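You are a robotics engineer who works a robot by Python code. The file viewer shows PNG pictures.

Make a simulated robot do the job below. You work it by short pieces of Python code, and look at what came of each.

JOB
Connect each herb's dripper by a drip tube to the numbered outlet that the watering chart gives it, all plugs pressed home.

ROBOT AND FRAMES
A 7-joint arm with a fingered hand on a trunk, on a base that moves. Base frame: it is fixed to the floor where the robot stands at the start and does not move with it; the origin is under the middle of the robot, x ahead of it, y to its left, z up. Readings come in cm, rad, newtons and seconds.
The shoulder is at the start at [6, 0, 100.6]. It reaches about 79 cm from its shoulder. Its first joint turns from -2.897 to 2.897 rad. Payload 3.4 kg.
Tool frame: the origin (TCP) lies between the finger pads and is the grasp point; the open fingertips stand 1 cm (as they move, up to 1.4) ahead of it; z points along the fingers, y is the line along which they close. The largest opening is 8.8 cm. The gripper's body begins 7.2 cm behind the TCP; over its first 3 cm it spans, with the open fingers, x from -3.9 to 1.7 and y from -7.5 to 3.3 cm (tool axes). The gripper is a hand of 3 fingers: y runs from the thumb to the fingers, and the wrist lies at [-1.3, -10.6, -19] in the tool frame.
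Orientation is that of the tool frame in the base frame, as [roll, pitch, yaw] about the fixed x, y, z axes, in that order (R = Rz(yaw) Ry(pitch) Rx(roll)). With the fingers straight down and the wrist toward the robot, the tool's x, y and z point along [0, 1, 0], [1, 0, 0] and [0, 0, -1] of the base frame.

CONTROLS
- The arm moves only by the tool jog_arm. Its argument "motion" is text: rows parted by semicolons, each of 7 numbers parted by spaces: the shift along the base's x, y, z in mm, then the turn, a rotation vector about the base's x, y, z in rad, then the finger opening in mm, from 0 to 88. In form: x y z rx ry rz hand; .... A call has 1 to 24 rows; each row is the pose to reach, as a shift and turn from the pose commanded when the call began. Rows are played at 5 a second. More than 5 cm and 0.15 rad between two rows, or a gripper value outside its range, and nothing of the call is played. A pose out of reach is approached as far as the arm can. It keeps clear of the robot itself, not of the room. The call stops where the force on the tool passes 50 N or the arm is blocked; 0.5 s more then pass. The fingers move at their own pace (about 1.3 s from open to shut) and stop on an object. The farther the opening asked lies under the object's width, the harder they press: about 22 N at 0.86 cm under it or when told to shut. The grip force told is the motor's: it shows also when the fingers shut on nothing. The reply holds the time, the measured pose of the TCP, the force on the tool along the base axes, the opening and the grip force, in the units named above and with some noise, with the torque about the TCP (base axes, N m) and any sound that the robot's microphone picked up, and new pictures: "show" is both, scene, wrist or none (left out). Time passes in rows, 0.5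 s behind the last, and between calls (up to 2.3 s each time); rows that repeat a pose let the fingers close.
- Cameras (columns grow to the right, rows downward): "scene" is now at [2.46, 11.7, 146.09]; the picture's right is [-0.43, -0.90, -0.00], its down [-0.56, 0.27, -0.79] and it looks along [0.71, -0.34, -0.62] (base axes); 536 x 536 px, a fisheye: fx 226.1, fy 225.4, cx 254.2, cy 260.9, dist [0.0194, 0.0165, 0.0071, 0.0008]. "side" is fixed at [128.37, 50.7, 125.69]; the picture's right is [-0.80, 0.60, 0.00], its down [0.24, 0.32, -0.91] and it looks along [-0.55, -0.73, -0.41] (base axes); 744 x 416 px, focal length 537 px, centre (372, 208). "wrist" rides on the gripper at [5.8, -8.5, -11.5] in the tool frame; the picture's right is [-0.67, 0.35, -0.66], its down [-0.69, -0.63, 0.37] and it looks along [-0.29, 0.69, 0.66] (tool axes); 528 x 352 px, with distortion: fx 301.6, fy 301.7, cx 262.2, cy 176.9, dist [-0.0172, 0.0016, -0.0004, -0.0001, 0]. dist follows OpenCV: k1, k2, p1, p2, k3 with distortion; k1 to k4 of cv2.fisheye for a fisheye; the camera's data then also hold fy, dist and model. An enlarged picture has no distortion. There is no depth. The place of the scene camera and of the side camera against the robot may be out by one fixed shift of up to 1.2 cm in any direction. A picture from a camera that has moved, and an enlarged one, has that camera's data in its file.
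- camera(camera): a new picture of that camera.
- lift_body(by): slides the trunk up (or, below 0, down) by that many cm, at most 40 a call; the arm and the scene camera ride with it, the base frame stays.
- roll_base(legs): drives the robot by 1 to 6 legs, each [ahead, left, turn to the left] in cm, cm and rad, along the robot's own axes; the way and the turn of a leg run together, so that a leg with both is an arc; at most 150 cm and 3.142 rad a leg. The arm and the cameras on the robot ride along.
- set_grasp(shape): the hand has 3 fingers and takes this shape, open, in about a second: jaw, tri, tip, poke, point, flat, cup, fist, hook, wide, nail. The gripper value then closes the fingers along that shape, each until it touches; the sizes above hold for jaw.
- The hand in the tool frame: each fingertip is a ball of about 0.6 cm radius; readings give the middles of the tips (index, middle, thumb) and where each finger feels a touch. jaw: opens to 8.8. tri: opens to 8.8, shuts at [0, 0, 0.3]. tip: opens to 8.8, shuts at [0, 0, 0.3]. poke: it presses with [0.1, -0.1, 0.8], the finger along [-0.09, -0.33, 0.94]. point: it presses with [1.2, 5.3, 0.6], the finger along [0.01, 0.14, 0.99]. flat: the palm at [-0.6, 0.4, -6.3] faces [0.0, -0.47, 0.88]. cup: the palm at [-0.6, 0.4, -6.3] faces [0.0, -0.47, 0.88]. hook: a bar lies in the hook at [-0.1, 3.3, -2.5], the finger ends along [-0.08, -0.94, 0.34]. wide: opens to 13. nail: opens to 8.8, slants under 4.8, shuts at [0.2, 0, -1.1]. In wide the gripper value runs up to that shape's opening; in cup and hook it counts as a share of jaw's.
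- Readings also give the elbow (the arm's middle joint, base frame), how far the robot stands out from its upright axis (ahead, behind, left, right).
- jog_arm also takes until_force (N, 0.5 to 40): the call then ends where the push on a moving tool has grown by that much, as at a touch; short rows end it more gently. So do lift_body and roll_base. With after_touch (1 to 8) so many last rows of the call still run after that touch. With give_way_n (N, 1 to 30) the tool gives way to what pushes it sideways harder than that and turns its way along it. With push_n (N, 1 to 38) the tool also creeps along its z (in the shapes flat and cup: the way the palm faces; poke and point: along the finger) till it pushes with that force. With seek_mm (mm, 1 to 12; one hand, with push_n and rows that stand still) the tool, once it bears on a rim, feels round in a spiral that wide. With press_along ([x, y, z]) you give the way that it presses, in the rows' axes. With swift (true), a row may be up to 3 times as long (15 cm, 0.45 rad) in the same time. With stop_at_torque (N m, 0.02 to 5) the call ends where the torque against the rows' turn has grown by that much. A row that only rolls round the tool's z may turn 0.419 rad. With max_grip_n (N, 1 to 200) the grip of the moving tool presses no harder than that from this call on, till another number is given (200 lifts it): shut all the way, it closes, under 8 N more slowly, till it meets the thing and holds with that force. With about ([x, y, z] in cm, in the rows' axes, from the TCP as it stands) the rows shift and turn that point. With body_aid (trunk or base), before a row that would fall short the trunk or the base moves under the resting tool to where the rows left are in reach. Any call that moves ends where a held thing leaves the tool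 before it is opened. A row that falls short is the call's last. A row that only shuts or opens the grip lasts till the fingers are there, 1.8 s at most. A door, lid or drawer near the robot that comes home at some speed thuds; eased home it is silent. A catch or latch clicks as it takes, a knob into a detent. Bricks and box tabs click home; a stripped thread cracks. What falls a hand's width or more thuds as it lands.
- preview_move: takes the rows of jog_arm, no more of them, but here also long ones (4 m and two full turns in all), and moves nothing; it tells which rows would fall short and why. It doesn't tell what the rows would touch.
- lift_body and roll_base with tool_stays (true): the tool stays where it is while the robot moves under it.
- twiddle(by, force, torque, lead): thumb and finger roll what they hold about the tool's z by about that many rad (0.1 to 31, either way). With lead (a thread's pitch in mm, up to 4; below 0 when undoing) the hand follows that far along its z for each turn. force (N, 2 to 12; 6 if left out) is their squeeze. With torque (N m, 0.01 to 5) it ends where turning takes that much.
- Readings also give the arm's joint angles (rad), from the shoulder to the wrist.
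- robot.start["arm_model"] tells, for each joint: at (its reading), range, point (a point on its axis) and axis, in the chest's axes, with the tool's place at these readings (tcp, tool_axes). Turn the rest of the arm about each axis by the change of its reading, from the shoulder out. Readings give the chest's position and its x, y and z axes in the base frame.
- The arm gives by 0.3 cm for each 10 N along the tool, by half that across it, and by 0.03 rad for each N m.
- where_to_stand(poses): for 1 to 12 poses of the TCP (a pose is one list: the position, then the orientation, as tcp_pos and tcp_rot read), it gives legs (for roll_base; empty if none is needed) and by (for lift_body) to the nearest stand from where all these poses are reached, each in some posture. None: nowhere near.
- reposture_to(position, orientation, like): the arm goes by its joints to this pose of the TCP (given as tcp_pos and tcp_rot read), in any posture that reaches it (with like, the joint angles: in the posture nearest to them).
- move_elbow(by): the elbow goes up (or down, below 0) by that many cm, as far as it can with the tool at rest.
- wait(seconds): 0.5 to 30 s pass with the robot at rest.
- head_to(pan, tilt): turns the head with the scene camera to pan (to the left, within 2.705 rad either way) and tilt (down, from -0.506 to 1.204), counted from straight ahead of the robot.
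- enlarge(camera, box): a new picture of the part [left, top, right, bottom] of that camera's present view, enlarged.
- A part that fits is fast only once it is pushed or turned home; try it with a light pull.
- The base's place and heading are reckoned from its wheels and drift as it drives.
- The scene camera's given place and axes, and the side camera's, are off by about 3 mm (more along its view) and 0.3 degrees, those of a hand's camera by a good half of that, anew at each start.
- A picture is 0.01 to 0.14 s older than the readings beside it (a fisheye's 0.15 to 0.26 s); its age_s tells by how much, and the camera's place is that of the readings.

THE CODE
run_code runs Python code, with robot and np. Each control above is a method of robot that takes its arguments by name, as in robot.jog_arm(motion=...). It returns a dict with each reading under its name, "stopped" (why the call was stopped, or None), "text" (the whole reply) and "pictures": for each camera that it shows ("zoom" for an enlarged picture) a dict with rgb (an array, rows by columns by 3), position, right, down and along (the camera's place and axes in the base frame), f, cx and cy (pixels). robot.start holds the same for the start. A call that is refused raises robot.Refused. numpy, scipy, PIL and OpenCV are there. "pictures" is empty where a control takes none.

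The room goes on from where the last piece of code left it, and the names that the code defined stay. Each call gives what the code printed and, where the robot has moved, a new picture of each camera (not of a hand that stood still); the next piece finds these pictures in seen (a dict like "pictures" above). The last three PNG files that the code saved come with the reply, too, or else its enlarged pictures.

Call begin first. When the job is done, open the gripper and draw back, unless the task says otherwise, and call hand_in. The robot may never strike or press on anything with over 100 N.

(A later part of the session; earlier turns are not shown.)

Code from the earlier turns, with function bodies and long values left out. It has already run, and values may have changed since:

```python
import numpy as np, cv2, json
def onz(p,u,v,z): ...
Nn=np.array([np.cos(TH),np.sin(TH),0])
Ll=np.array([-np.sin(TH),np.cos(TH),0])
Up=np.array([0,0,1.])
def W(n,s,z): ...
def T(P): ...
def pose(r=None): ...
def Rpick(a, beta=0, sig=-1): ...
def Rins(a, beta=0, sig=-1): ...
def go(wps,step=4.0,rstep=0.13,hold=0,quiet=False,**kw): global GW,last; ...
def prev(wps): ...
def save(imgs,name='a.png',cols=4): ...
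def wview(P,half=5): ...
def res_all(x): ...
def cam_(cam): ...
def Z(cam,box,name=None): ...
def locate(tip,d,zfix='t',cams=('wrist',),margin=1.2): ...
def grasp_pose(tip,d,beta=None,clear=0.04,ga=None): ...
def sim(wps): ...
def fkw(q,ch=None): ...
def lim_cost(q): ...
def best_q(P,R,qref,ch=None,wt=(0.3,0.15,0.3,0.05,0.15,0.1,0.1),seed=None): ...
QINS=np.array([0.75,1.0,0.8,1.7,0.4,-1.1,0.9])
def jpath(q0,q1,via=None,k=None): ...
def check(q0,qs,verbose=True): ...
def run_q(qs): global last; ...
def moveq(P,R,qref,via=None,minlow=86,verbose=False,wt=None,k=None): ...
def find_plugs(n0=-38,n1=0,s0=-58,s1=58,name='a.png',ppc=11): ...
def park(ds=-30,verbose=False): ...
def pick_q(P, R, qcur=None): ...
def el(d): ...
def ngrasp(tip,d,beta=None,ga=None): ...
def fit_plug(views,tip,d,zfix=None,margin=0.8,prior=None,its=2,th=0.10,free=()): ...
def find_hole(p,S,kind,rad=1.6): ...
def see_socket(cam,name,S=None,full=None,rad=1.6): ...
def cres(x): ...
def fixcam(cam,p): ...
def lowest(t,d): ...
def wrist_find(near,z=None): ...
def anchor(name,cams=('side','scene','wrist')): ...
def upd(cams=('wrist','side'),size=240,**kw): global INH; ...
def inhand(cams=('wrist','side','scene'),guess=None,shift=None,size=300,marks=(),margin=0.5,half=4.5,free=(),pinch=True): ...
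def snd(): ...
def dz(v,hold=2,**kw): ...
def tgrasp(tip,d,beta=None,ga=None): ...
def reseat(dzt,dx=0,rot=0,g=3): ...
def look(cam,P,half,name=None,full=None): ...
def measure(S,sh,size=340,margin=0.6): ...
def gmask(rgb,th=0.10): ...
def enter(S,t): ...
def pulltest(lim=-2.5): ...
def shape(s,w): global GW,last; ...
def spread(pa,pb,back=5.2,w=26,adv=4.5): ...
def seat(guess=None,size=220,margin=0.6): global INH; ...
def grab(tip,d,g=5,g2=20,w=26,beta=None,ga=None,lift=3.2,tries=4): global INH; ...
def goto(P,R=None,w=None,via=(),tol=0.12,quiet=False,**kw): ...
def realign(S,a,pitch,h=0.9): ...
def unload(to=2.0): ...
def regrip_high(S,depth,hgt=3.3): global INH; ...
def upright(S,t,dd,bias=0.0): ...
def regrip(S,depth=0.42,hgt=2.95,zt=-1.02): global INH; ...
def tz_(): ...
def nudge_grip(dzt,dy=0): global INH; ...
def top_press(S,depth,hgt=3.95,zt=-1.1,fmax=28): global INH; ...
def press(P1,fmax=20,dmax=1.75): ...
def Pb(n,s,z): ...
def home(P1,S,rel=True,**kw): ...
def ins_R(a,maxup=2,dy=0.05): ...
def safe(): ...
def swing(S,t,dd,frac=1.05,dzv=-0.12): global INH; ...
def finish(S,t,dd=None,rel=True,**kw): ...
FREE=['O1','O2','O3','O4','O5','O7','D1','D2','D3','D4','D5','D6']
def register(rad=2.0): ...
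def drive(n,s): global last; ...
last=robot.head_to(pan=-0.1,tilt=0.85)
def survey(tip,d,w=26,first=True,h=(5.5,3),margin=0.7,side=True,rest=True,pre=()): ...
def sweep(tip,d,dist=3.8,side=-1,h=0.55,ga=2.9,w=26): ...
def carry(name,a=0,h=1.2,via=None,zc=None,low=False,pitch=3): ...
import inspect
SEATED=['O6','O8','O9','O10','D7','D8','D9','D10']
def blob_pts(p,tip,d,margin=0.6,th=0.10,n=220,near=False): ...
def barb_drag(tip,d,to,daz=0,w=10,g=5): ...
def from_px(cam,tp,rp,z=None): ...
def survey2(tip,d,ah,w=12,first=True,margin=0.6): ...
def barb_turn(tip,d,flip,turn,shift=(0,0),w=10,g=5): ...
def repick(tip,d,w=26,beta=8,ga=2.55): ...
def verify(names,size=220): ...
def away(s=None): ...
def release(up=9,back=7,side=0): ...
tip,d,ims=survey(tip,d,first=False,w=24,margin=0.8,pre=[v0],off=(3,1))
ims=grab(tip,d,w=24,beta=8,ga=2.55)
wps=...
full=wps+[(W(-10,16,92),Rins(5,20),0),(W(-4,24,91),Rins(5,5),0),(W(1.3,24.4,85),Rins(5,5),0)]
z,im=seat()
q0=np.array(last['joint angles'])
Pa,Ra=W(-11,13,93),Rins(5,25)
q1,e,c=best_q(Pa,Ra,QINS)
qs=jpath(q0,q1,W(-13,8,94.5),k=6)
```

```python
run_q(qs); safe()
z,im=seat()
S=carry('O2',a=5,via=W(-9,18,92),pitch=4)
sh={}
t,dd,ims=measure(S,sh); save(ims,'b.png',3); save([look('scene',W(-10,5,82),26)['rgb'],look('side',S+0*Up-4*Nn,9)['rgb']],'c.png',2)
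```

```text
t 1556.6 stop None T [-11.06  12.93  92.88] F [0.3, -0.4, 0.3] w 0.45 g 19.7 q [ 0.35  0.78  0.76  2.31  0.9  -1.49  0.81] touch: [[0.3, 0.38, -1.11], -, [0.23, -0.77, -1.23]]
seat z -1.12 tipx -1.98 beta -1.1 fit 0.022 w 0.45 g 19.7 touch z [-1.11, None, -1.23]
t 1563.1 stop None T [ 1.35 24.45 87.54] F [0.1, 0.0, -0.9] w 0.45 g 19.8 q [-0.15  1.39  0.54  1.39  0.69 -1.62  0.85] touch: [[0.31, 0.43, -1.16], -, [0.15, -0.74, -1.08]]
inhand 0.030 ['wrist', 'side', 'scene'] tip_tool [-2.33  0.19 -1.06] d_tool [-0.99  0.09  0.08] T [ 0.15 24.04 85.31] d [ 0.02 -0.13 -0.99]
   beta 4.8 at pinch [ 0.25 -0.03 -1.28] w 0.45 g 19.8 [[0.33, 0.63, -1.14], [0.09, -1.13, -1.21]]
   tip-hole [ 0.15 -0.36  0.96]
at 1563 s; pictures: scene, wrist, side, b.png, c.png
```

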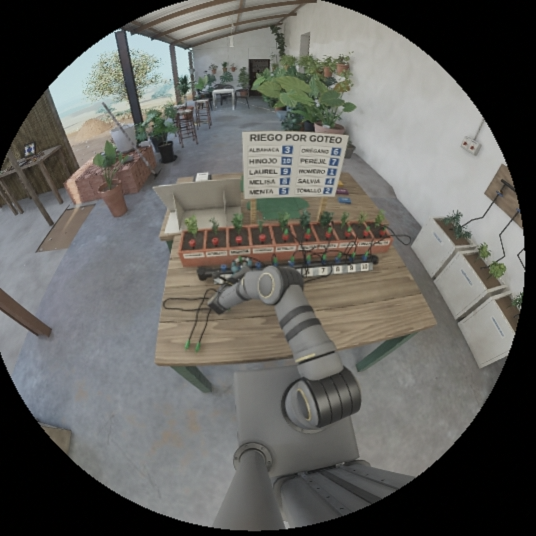

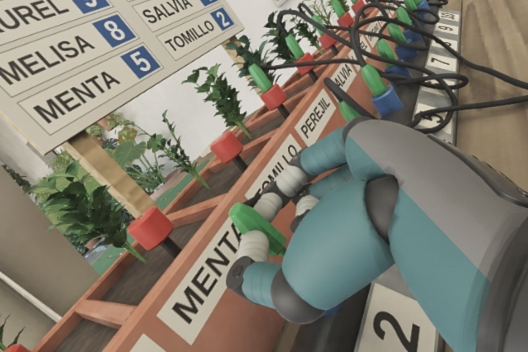

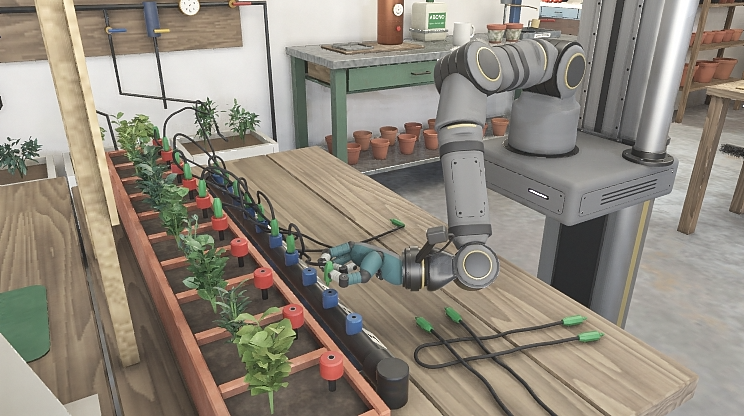

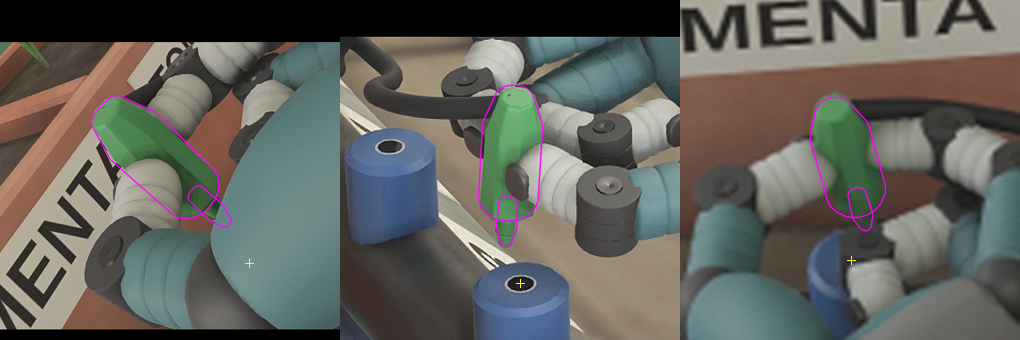

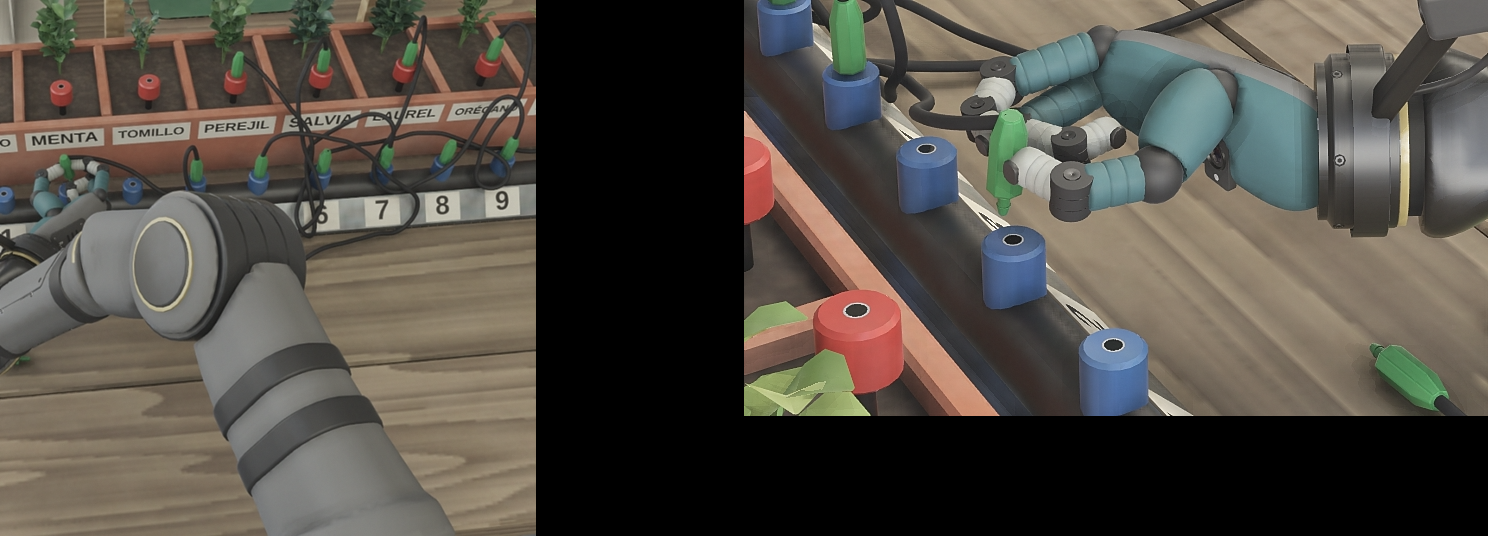

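```python
r=realign(S,5,4)
t,dd,ims=measure(S,sh); save(ims,'b.png',3)
im=finish(S,t,dd,rel=False)
SEATED.append('O2'); FREE.remove('O2')
release(up=8,back=9)
away(15)
PL=find_plugs(s0=-35,s1=55,ppc=14,name='a.png')
```

```text
inhand 0.028 ['wrist', 'side', 'scene'] tip_tool [-2.15  0.03 -1.05] d_tool [-0.99  0.09  0.09] T [-0.07 24.38 85.22] d [ 0.01 -0.05 -1.  ]
   beta 5.0 at pinch [ 0.25 -0.19 -1.26] w 0.45 g 20.2 [[0.33, 0.63, -1.14], [0.09, -1.13, -1.21]]
   tip-hole [-0.07 -0.02  0.87]
inhand 0.028 ['wrist', 'side', 'scene'] tip_tool [-2.15  0.03 -1.05] d_tool [-0.99  0.09  0.09] T [-0.07 24.38 85.23] d [ 0.01 -0.05 -1.  ]
   beta 5.0 at pinch [ 0.25 -0.19 -1.26] w 0.45 g 20.2 [[0.33, 0.63, -1.14], [0.09, -1.13, -1.21]]
   tip-hole [-0.07 -0.02  0.88]
entered depth 0.32 xy [-0.02 -0.04] [0.0, 0.1, 1.2] 0.45 [[0.25, 0.43, -1.02], None, [0.1, -0.78, -1.09]] stopped in row 8: the force on the tool 
press 0.37:3.8 0.70:8.7 0.69:10.9 1.30:9.1heard: snap 1.35:11.8 1.38:15.5 F [-1.2, -3.66, 15.52] 0.5 None
pull 85.16:7.5 85.35:-0.7 85.46:-3.0
t 1581.8 stop None T [-7.56 24.02 93.32] F [0.3, -0.5, 0.2] w 2.62 g 0.1 q [-0.04  1.11  0.68  1.91  0.83 -1.82  1.  ]
t 1589.2 stop None T [-13.41  14.84 103.08] F [0.2, 0.0, 0.0] w 2.62 g 0.1 q [ 0.23  0.52  0.77  2.44  0.98 -1.62  1.11]
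t 1595.9 stop None T [-32.04 -19.91 100.99] F [0.1, -0.1, -0.1] w 2.62 g 0.0 q [ 1.71  0.27  1.24  2.14  1.88 -1.11 -1.88]
0:(-11.7,29.1,-95,A5.0) 1:(-16.5,7.0,-161,A5.0) 2:(-16.9,29.4,-99,A5.0) 3:(-27.2,1.3,-86,A4.7) 4:(-32.3,46.2,163,A4.6) 5:(-33.3,42.4,165,A4.5)
at 1596 s; pictures: scene, wrist, side, b.png, a.png
```

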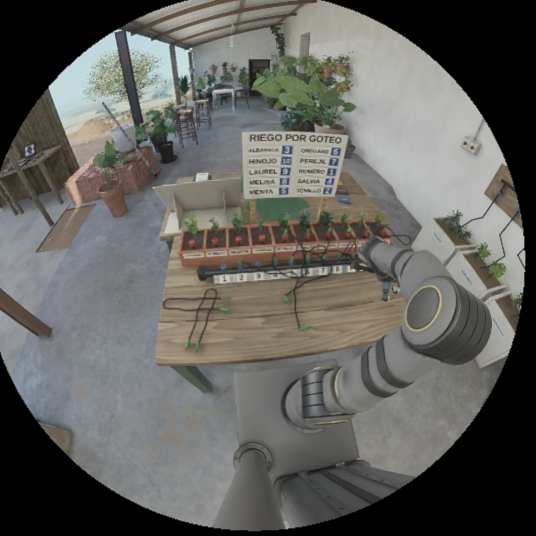

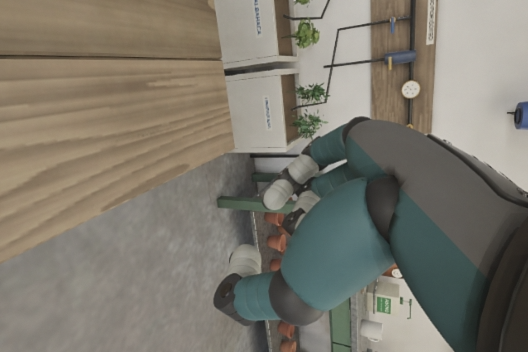

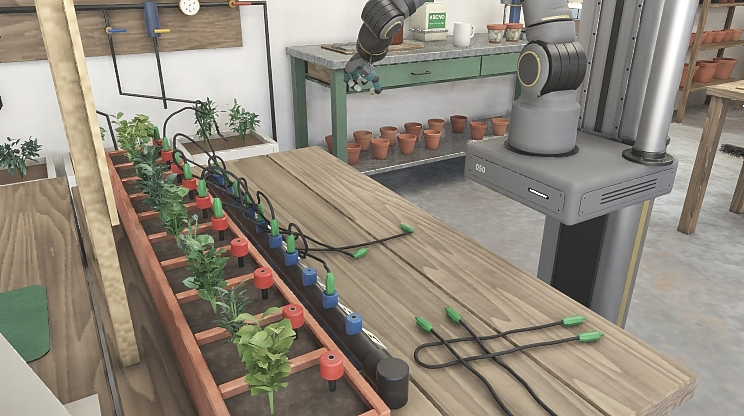

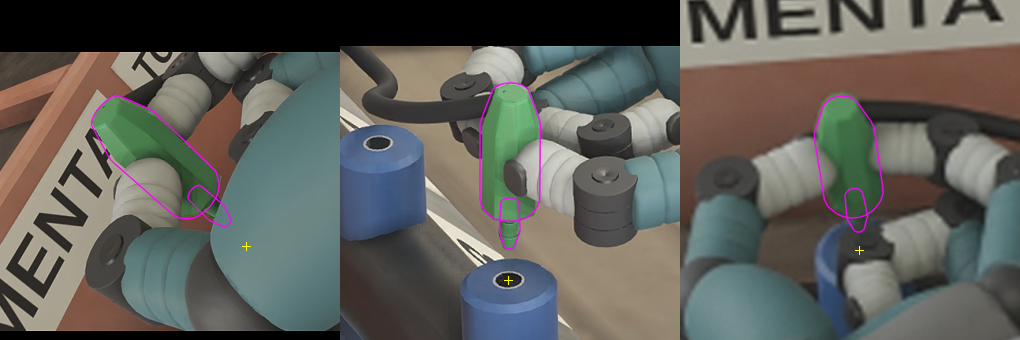

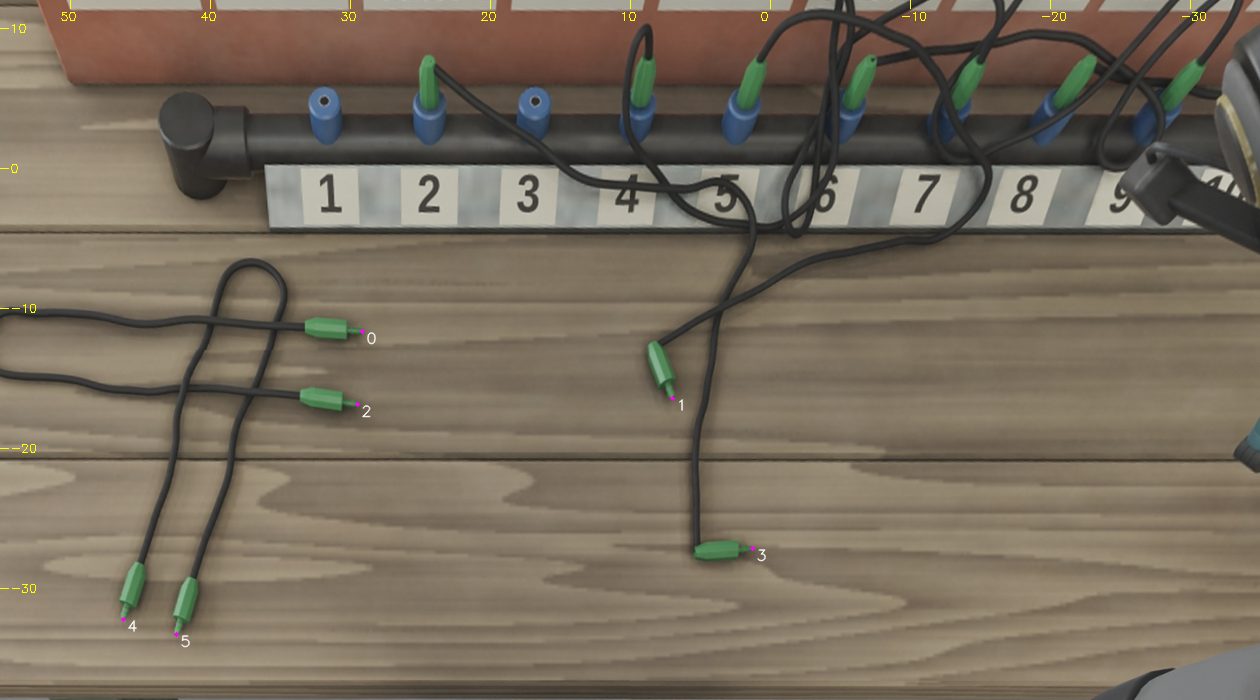

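```python
v=look('scene',W(-33,45,25),35); save([v['rgb'],cam_('side')['rgb']],'a.png',2)
V0=v
```

```text
at 1596 s; pictures: a.png
```

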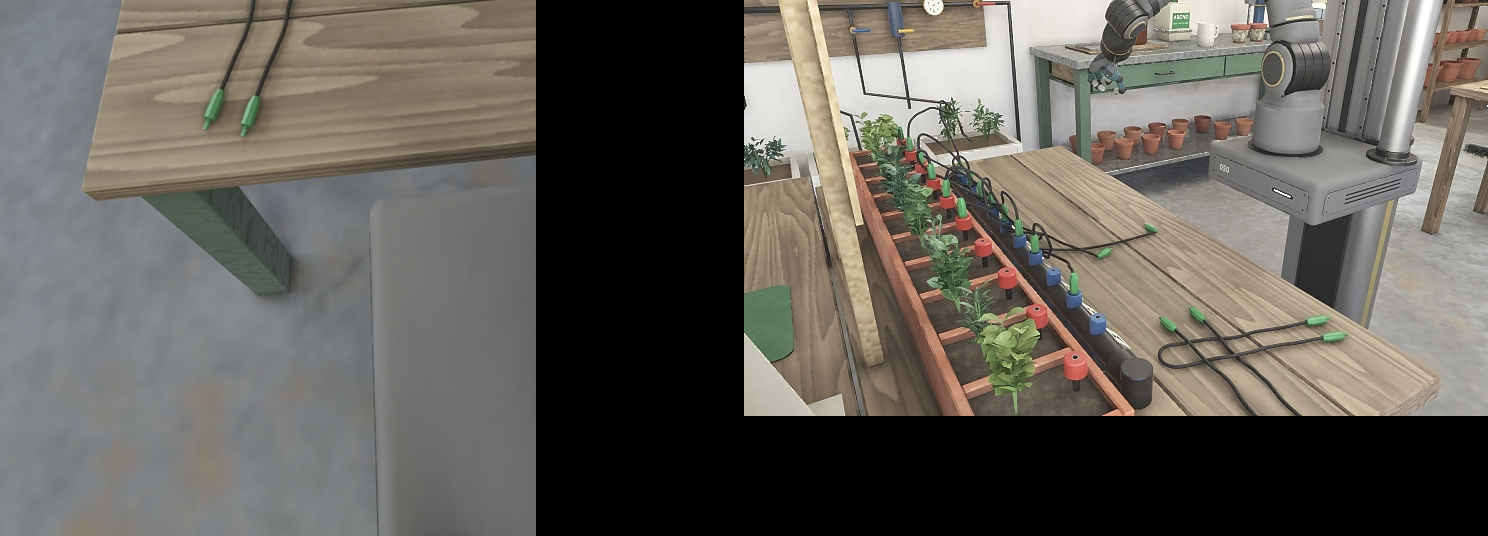

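```python
for px in ((260,296),(291,292),(291,258)): print(T(np.r_[onz(V0,*px,0)[:2],0]) if False else onz(V0,*px,0))
print(T(last['robot x, y, heading']),last['stands out'],robot.start['stands out'] if 'stands out' in robot.start else '')
```

```text
[62.85 29.47  0.  ]
[62.32 23.93  0.  ]
[67.7  23.57  0.  ]
[-61.58  10.26  -0.11] [38.8, 26.3, 27.0, 34.6] [24.5, 24.5, 24.0, 40.5]
at 1596 s; pictures: none, as the robot has not moved
```

```python
for px in ((260,296),(291,292),(291,258)): print(T(onz(V0,*px,0)))
```

```text
[-34.91  55.36   0.  ]
[-34.85  49.79   0.  ]
[-29.45  50.01   0.  ]
at 1596 s; pictures: none, as the robot has not moved
```

```python
drive(-63,25); register()
PL=find_plugs(s0=-25,s1=62,ppc=14,name='a.png')
```

```text
drive None [-62.82  24.92] [38.8, 27.2, 28.0, 34.6]
register ['O1', 'O3', 'D1', 'D2', 'D3', 'D4'] shift [-0.02  0.24] turn 0.0006 rms 0.009
0:(-11.6,29.1,-94,A5.1) 1:(-16.5,7.1,-162,A5.4) 2:(-16.9,29.4,-99,A5.0) 3:(-27.1,1.3,-85,A4.9) 4:(-32.3,46.2,163,A4.5) 5:(-33.4,42.4,164,A4.6)
at 1598 s; pictures: scene, wrist, side, a.png
```

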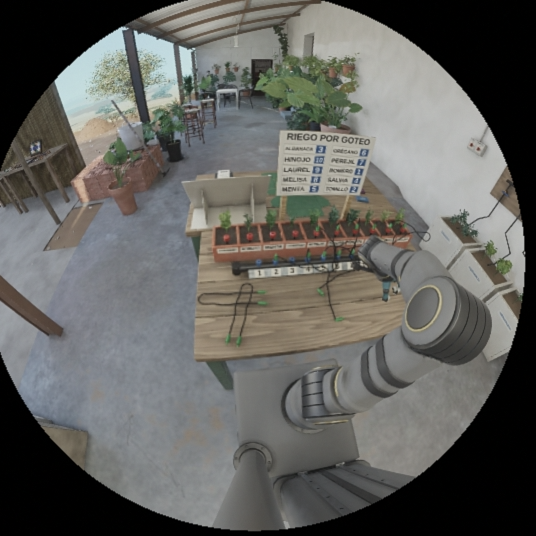

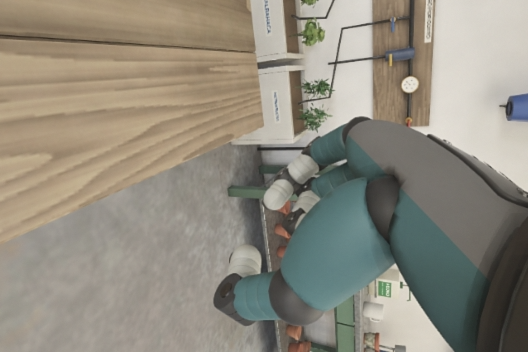

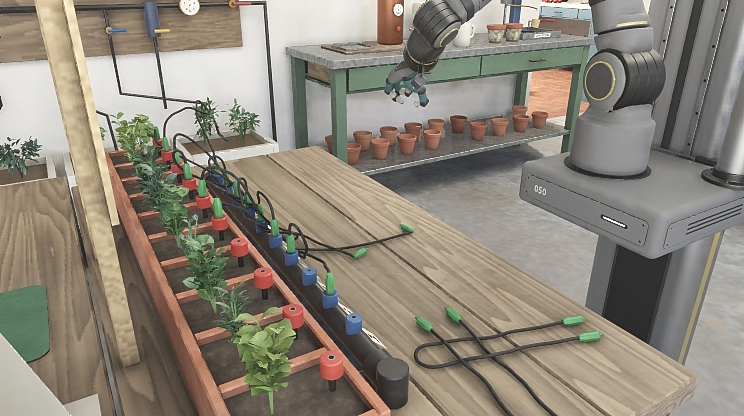

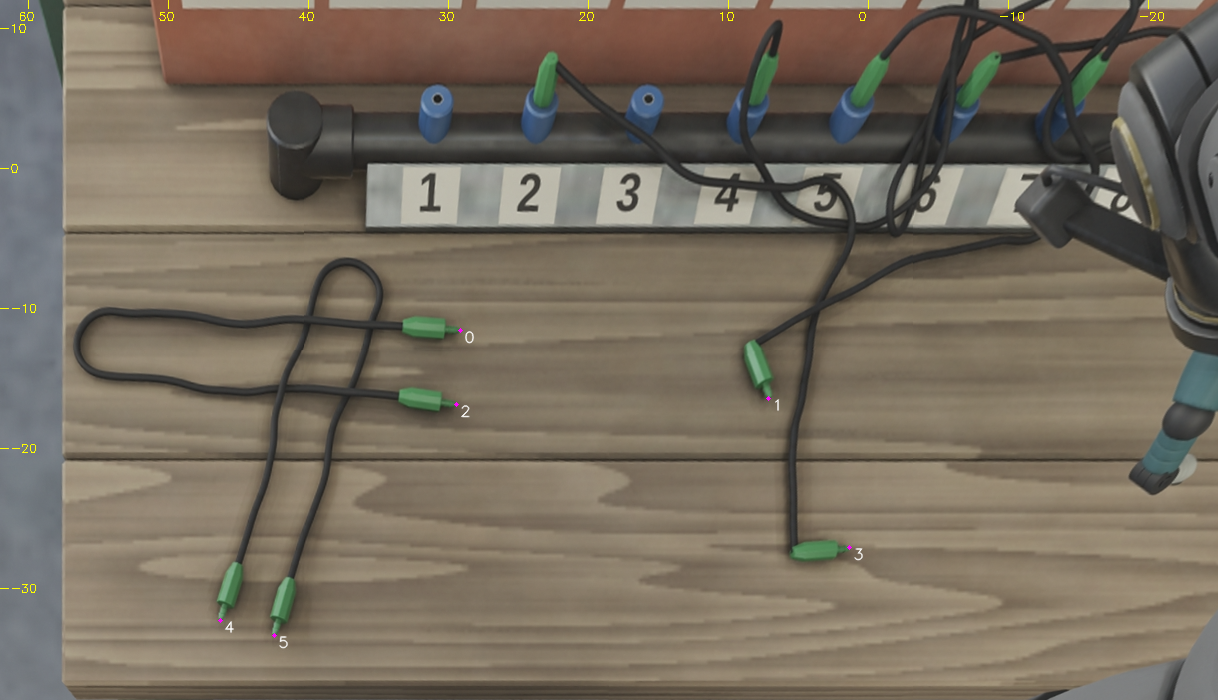

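```python
exec(inspect.getsource(carry).replace("pitch=3):","pitch=3,joint=False):").replace("if 'every row' in txt:","if 'every row' in txt and not joint:"))
tip,d=PL[0]
tip,d,ims=survey(tip,d,first=True,w=23,margin=0.7)
if survey.err<0.032: ims+=grab(tip,d,w=23,beta=8,ga=2.55)
save(ims,'a.png',4)
q0=np.array(last['joint angles']); Ra=ins_R(0,4); Pa=W(-5,31.4,91.5); q1,e,c=best_q(Pa,Ra,QINS); print(q0,q1,e)
check(q0,jpath(q0,q1,W(-9,31,91),k=int(np.ceil(np.abs(q1-q0).max()/0.4))))
```

```text
t 1600.7 stop None T [-11.28  31.27  89.65] F [-0.2, 0.6, -0.3] w 2.62 g 0.0 q [ 0.63  0.72  1.    2.04  1.4  -0.74 -1.6 ]
fit 0.019 low -0.12 tip [-11.36  29.14  78.54] az -91.4 el -4.0
down True [ 0.2   0.23 -0.05] [0.1, -0.2, 0.8] [[0.51, 1.43, -0.47], None, None]
seat z -1.08 tipx -2.28 beta 5.4 fit 0.026 w 0.82 g 2.7 touch z [-1.08, None, -1.06]
seat z -1.26 tipx -2.06 beta 4.6 fit 0.031 w 0.63 g 19.9 touch z [-1.3, None, -1.22]
[ 0.55  0.97  0.82  1.99  0.99 -0.69 -1.34] [-0.28  1.04  0.21  1.81  1.02 -1.53  1.14] 0.0006312532739680552
   [ 0.45  0.86  0.78  2.04  1.   -0.82 -0.99] tcp [-10.33  31.5   83.51] low 80.3 plugdir [-0.27 -0.96 -0.07] wr [-22.75  33.97 101.23] el [-36.43  17.91 124.29]
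   [ 0.33  0.79  0.7   2.07  1.01 -0.95 -0.64] tcp [-9.65 31.37 85.83] low 82.9 plugdir [-0.46 -0.87 -0.19] wr [-23.95  35.86 101.62] el [-36.76  20.58 125.7 ]
   [ 0.2   0.76  0.61  2.08  1.02 -1.08 -0.28] tcp [-8.88 31.29 87.75] low 85.2 plugdir [-0.58 -0.73 -0.37] wr [-24.9   37.53 101.12] el [-36.75  23.07 126.17]
   [ 0.06  0.77  0.52  2.07  1.03 -1.21  0.07] tcp [-8.03 31.25 89.28] low 87.1 plugdir [-0.59 -0.56 -0.59] wr [-25.49  38.95  99.79] el [-36.34  25.42 125.8 ]
   [-0.07  0.82  0.41  2.02  1.03 -1.33  0.43] tcp [-7.1  31.26 90.41] low 88.7 plugdir [-0.48 -0.38 -0.79] wr [-25.57  40.23  97.68] el [-35.55  27.79 124.56]
   [-0.19  0.91  0.31  1.94  1.03 -1.44  0.79] tcp [-6.09 31.31 91.15] low 89.7 plugdir [-0.28 -0.21 -0.94] wr [-25.12  41.27  94.78] el [-34.58  30.2  122.43]
   [-0.28  1.04  0.21  1.81  1.02 -1.53  1.14] tcp [-5.  31.4 91.5] low 86.2 plugdir [ 0.   -0.05 -1.  ] wr [-24.07  41.91  91.24] el [-33.65  32.47 119.46]
at 1611 s; pictures: scene, wrist, side, a.png
```

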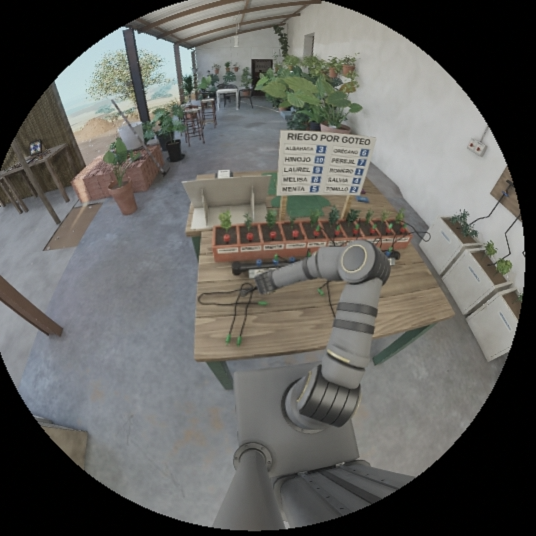

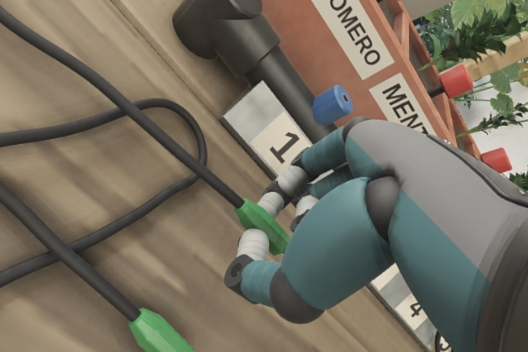

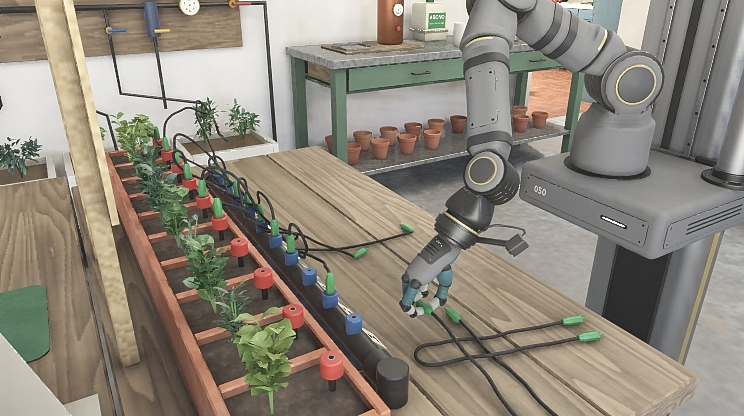

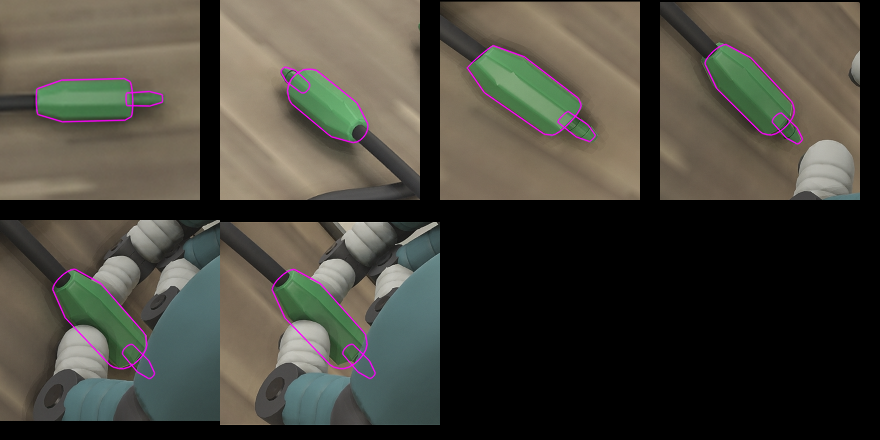

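```python
S=carry('O1',a=3,via=W(-9,31,89),pitch=4,joint=True)
sh={}
t,dd,ims=measure(S,sh); save(ims,'b.png',3); save([look('scene',S-2*Up-4*Nn+4*Ll,14)['rgb'],look('side',S+0*Up-6*Nn,11)['rgb']],'c.png',2)
```

```text
every row is in reach
fingertips at the last pose, as now bent (base frame): [[95.2, 1.4, 85.4], [91.3, 2.4, 84.6], [95.1, 3.2, 85.2]]
t 1621.6 stop None T [-4.71 31.04 91.53] F [0.8, -0.5, 0.5] w 0.62 g 19.8 q [-0.26  1.03  0.2   1.85  0.94 -1.51  1.16] touch: [[0.27, 0.49, -1.05], -, [0.34, -0.79, -1.25]]
t 1625.1 stop None T [ 1.32 31.12 87.45] F [0.1, 0.4, -0.7] w 0.62 g 20.5 q [-0.25  1.25  0.17  1.48  0.9  -1.4   1.07] touch: [[0.33, 0.41, -1.07], -, [0.21, -0.85, -1.23]]
inhand 0.025 ['wrist', 'side', 'scene'] tip_tool [-2.26  0.07 -1.46] d_tool [-1.    0.06  0.03] T [-0.29 30.87 85.31] d [-0.04 -0.1  -0.99]
   beta 1.6 at pinch [ 0.25 -0.08 -1.52] w 0.62 g 20.5 [[0.25, 0.71, -1.09], [0.2, -1.16, -1.17]]
   tip-hole [-0.29 -0.51  0.96]
at 1625 s; pictures: scene, wrist, side, b.png, c.png
```

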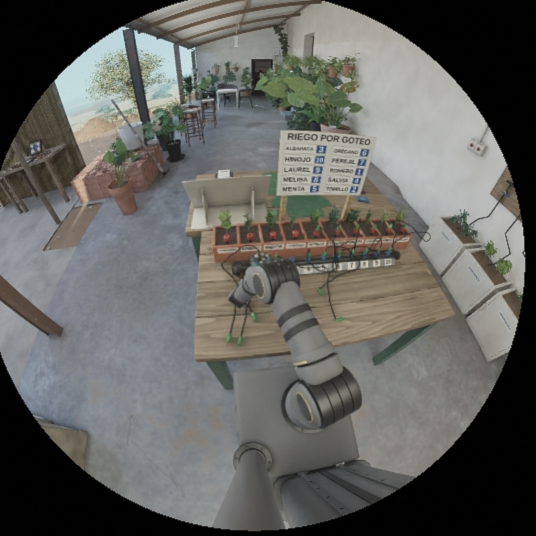

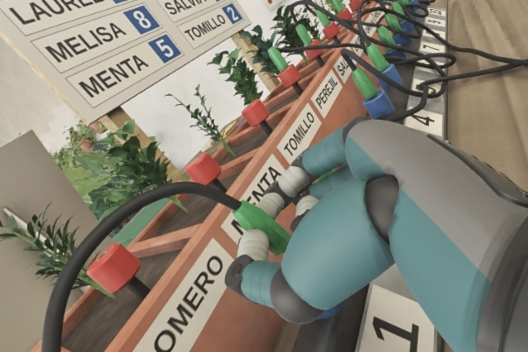

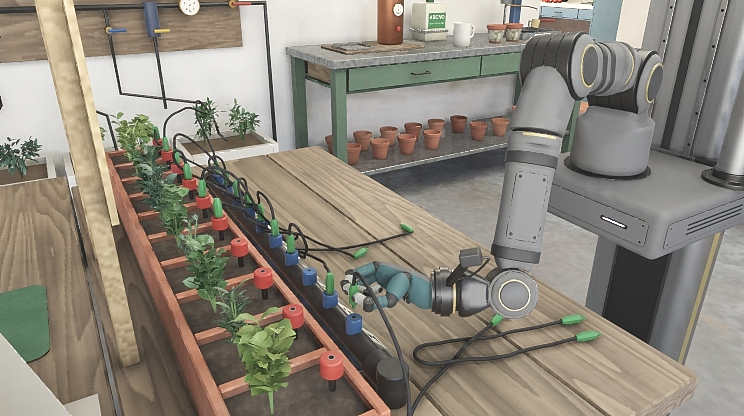

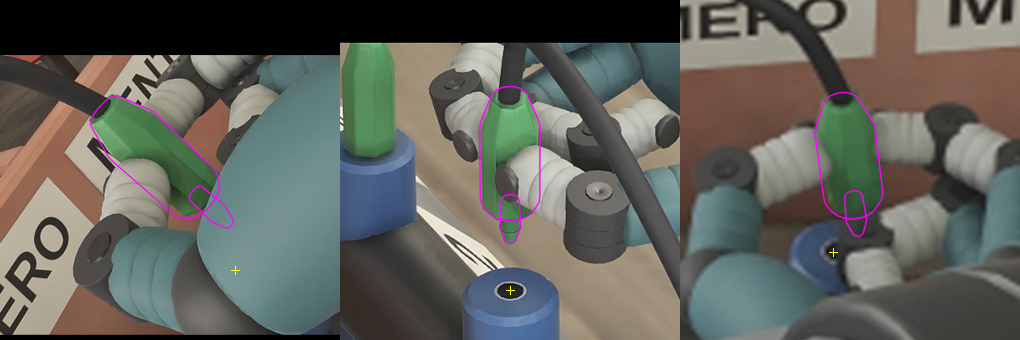

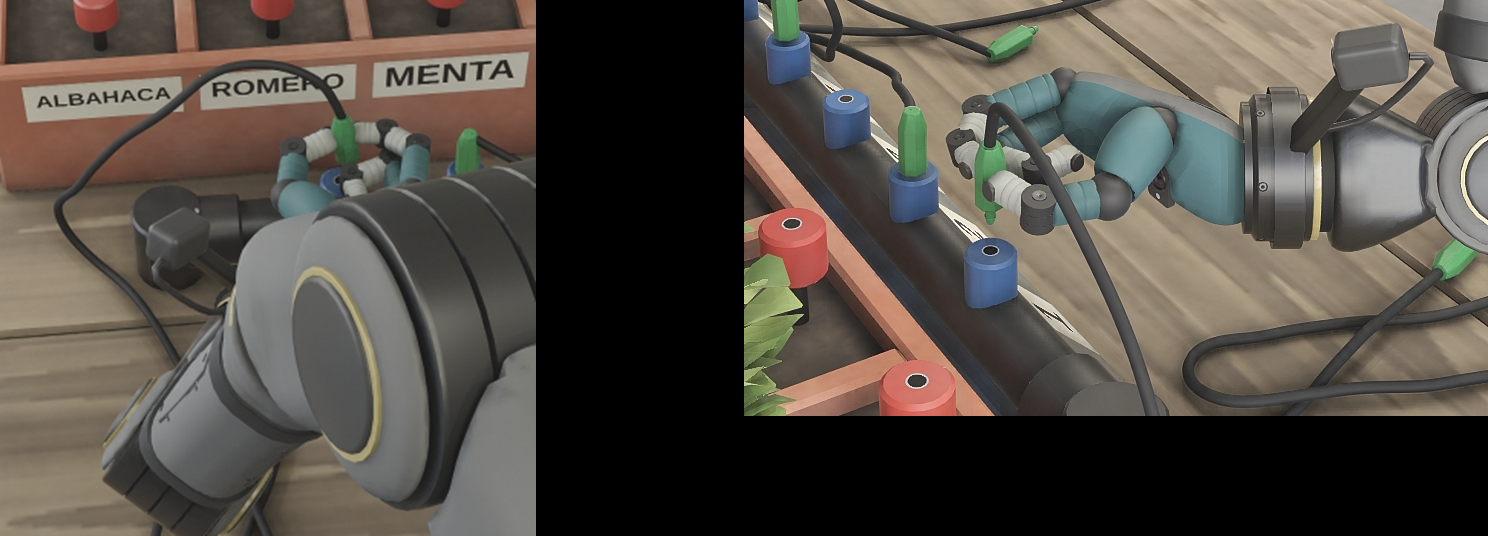

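```python
t,dd,ims=realign(S,3,3); save(ims,'b.png',3)
im=finish(S,t,dd,rel=False)
SEATED.append('O1'); FREE.remove('O1')
release(up=8,back=9)
away(28)
PL=find_plugs(s0=-25,s1=62,ppc=14,name='a.png')
```

```text
inhand 0.025 ['wrist', 'side', 'scene'] tip_tool [-2.27 -0.04 -1.45] d_tool [-1.    0.06  0.02] T [ 0.   31.39 85.25] d [-0.03 -0.06 -1.  ]
   beta 1.4 at pinch [ 0.25 -0.19 -1.51] w 0.62 g 19.9 [[0.25, 0.71, -1.09], [0.2, -1.16, -1.17]]
   tip-hole [0.   0.01 0.9 ]
entered depth 0.56 xy [-0.08  0.04] [-0.1, 0.6, 1.3] 0.61 [[0.32, 0.35, -1.1], None, [0.15, -0.77, -1.18]] stopped in row 8: the force on the tool 
press 0.58:5.5 0.77:9.2 0.93:11.4 1.37:9.9heard: snap 1.47:13.5 F [-0.58, -1.29, 13.51] 0.62 None
pull 85.28:4.7 85.35:-1.1 85.59:-5.8
t 1643.8 stop None T [-7.39 31.   93.39] F [-0.2, -0.4, 0.6] w 2.75 g 0.0 q [-0.24  0.93  0.25  1.99  0.97 -1.55  1.23]
t 1649.3 stop None T [-13.05  28.07 103.09] F [-0.6, -1.0, 0.3] w 2.75 g 0.0 q [-0.18  0.45  0.31  2.38  1.05 -1.48  1.19]
t 1656.3 stop None T [-32.03  -5.41 101.02] F [0.7, 0.1, 0.2] w 2.75 g 0.0 q [ 1.69  0.41  1.29  2.08  1.79 -1.23 -1.85]
0:(-16.5,7.0,-162,A5.4) 1:(-24.0,34.8,-160,A4.7) 2:(-27.1,1.2,-85,A4.9) 3:(-32.1,45.9,164,A4.4) 4:(-33.4,42.0,165,A4.4)
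at 1656 s; pictures: scene, wrist, side, b.png, a.png
```

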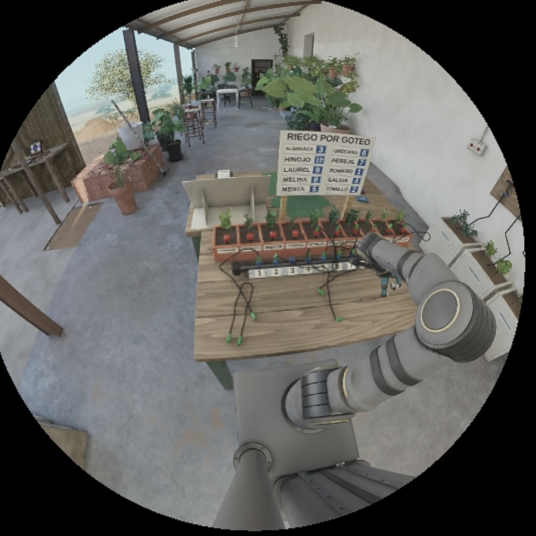

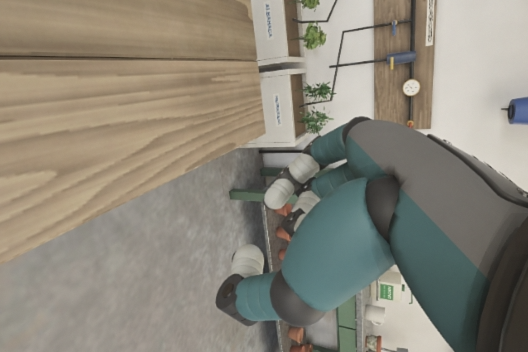

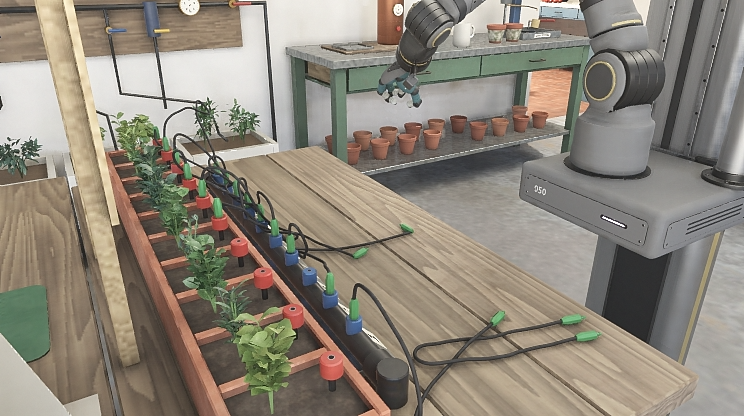

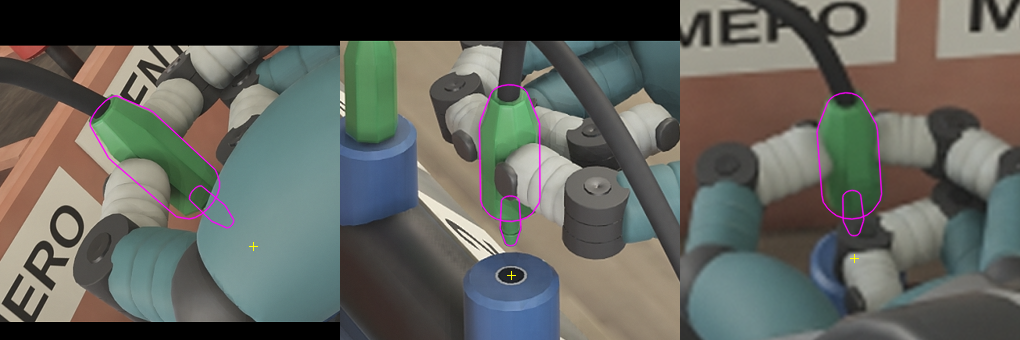

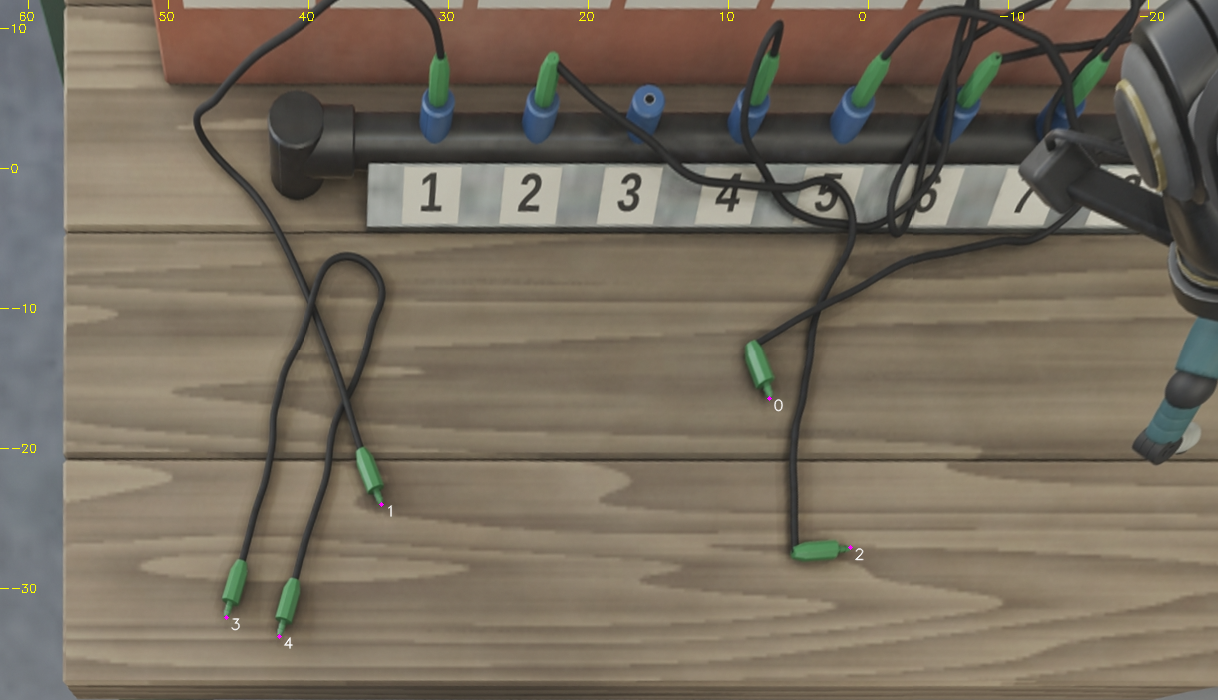

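```python
tip,d=PL[3]
tip,d,ims=survey(tip,d,first=True,w=23,margin=0.7)
if survey.err<0.032: ims+=grab(tip,d,w=23,beta=8,ga=2.55)
save(ims,'a.png',4)
P,R=pose()
go([(W(-27,42,88),R,0),(W(-21,33,95),Rpick(170,-25),0)],step=2,rstep=0.09); safe()
S=carry('O3',a=0,via=W(-14,22,94),pitch=4)
sh={}
t,dd,ims=measure(S,sh); save(ims,'b.png',3); save([look('scene',S-2*Up-4*Nn+4*Ll,14)['rgb'],look('side',S+0*Up-6*Nn,11)['rgb']],'c.png',2)
```

```text
t 1661.3 stop None T [-30.16  45.21  89.59] F [0.2, 0.7, 0.3] w 2.75 g 0.0 q [-0.1   0.87  0.89  1.71  2.44 -1.62 -0.07]
fit 0.018 low 0.15 tip [-31.87  46.04  78.89] az 163.7 el -0.3
down True [ 0.05 -0.11  0.16] [0.6, 0.2, 1.7] [[0.61, 1.5, -0.44], None, None]
seat z -1.07 tipx -2.33 beta 7.5 fit 0.028 w 0.82 g 2.8 touch z [-1.09, None, -1.23]
seat z -1.34 tipx -2.09 beta 5.8 fit 0.033 w 0.65 g 19.3 touch z [-1.08, None, -1.22]
t 1675.6 stop None T [-20.97  32.78  95.19] F [0.5, 0.7, -0.5] w 0.59 g 19.6 q [ 0.11  0.44  0.8   2.08  2.08 -1.35  0.03] touch: [[0.34, 0.4, -1.15], -, [0.18, -0.82, -1.27]]
t 1682.7 stop None T [ 1.33 17.48 87.69] F [0.3, -0.5, 0.7] w 0.59 g 20.4 q [ 0.13  1.2   0.23  1.61  0.61 -1.38  1.1 ] touch: [[0.31, 0.41, -1.03], -, [0.3, -0.79, -1.22]]
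inhand 0.026 ['wrist', 'side', 'scene'] tip_tool [-2.3  -0.05 -1.14] d_tool [-1.    0.04  0.04] T [-0.01 17.4  85.5 ] d [-0.05 -0.09 -0.99]
   beta 2.4 at pinch [ 0.25 -0.14 -1.25] w 0.59 g 20.4 [[0.27, 0.67, -1.09], [0.27, -1.15, -1.24]]
   tip-hole [-0.01 -0.03  1.15]
at 1685 s; pictures: scene, wrist, side, a.png, b.png, c.png
```

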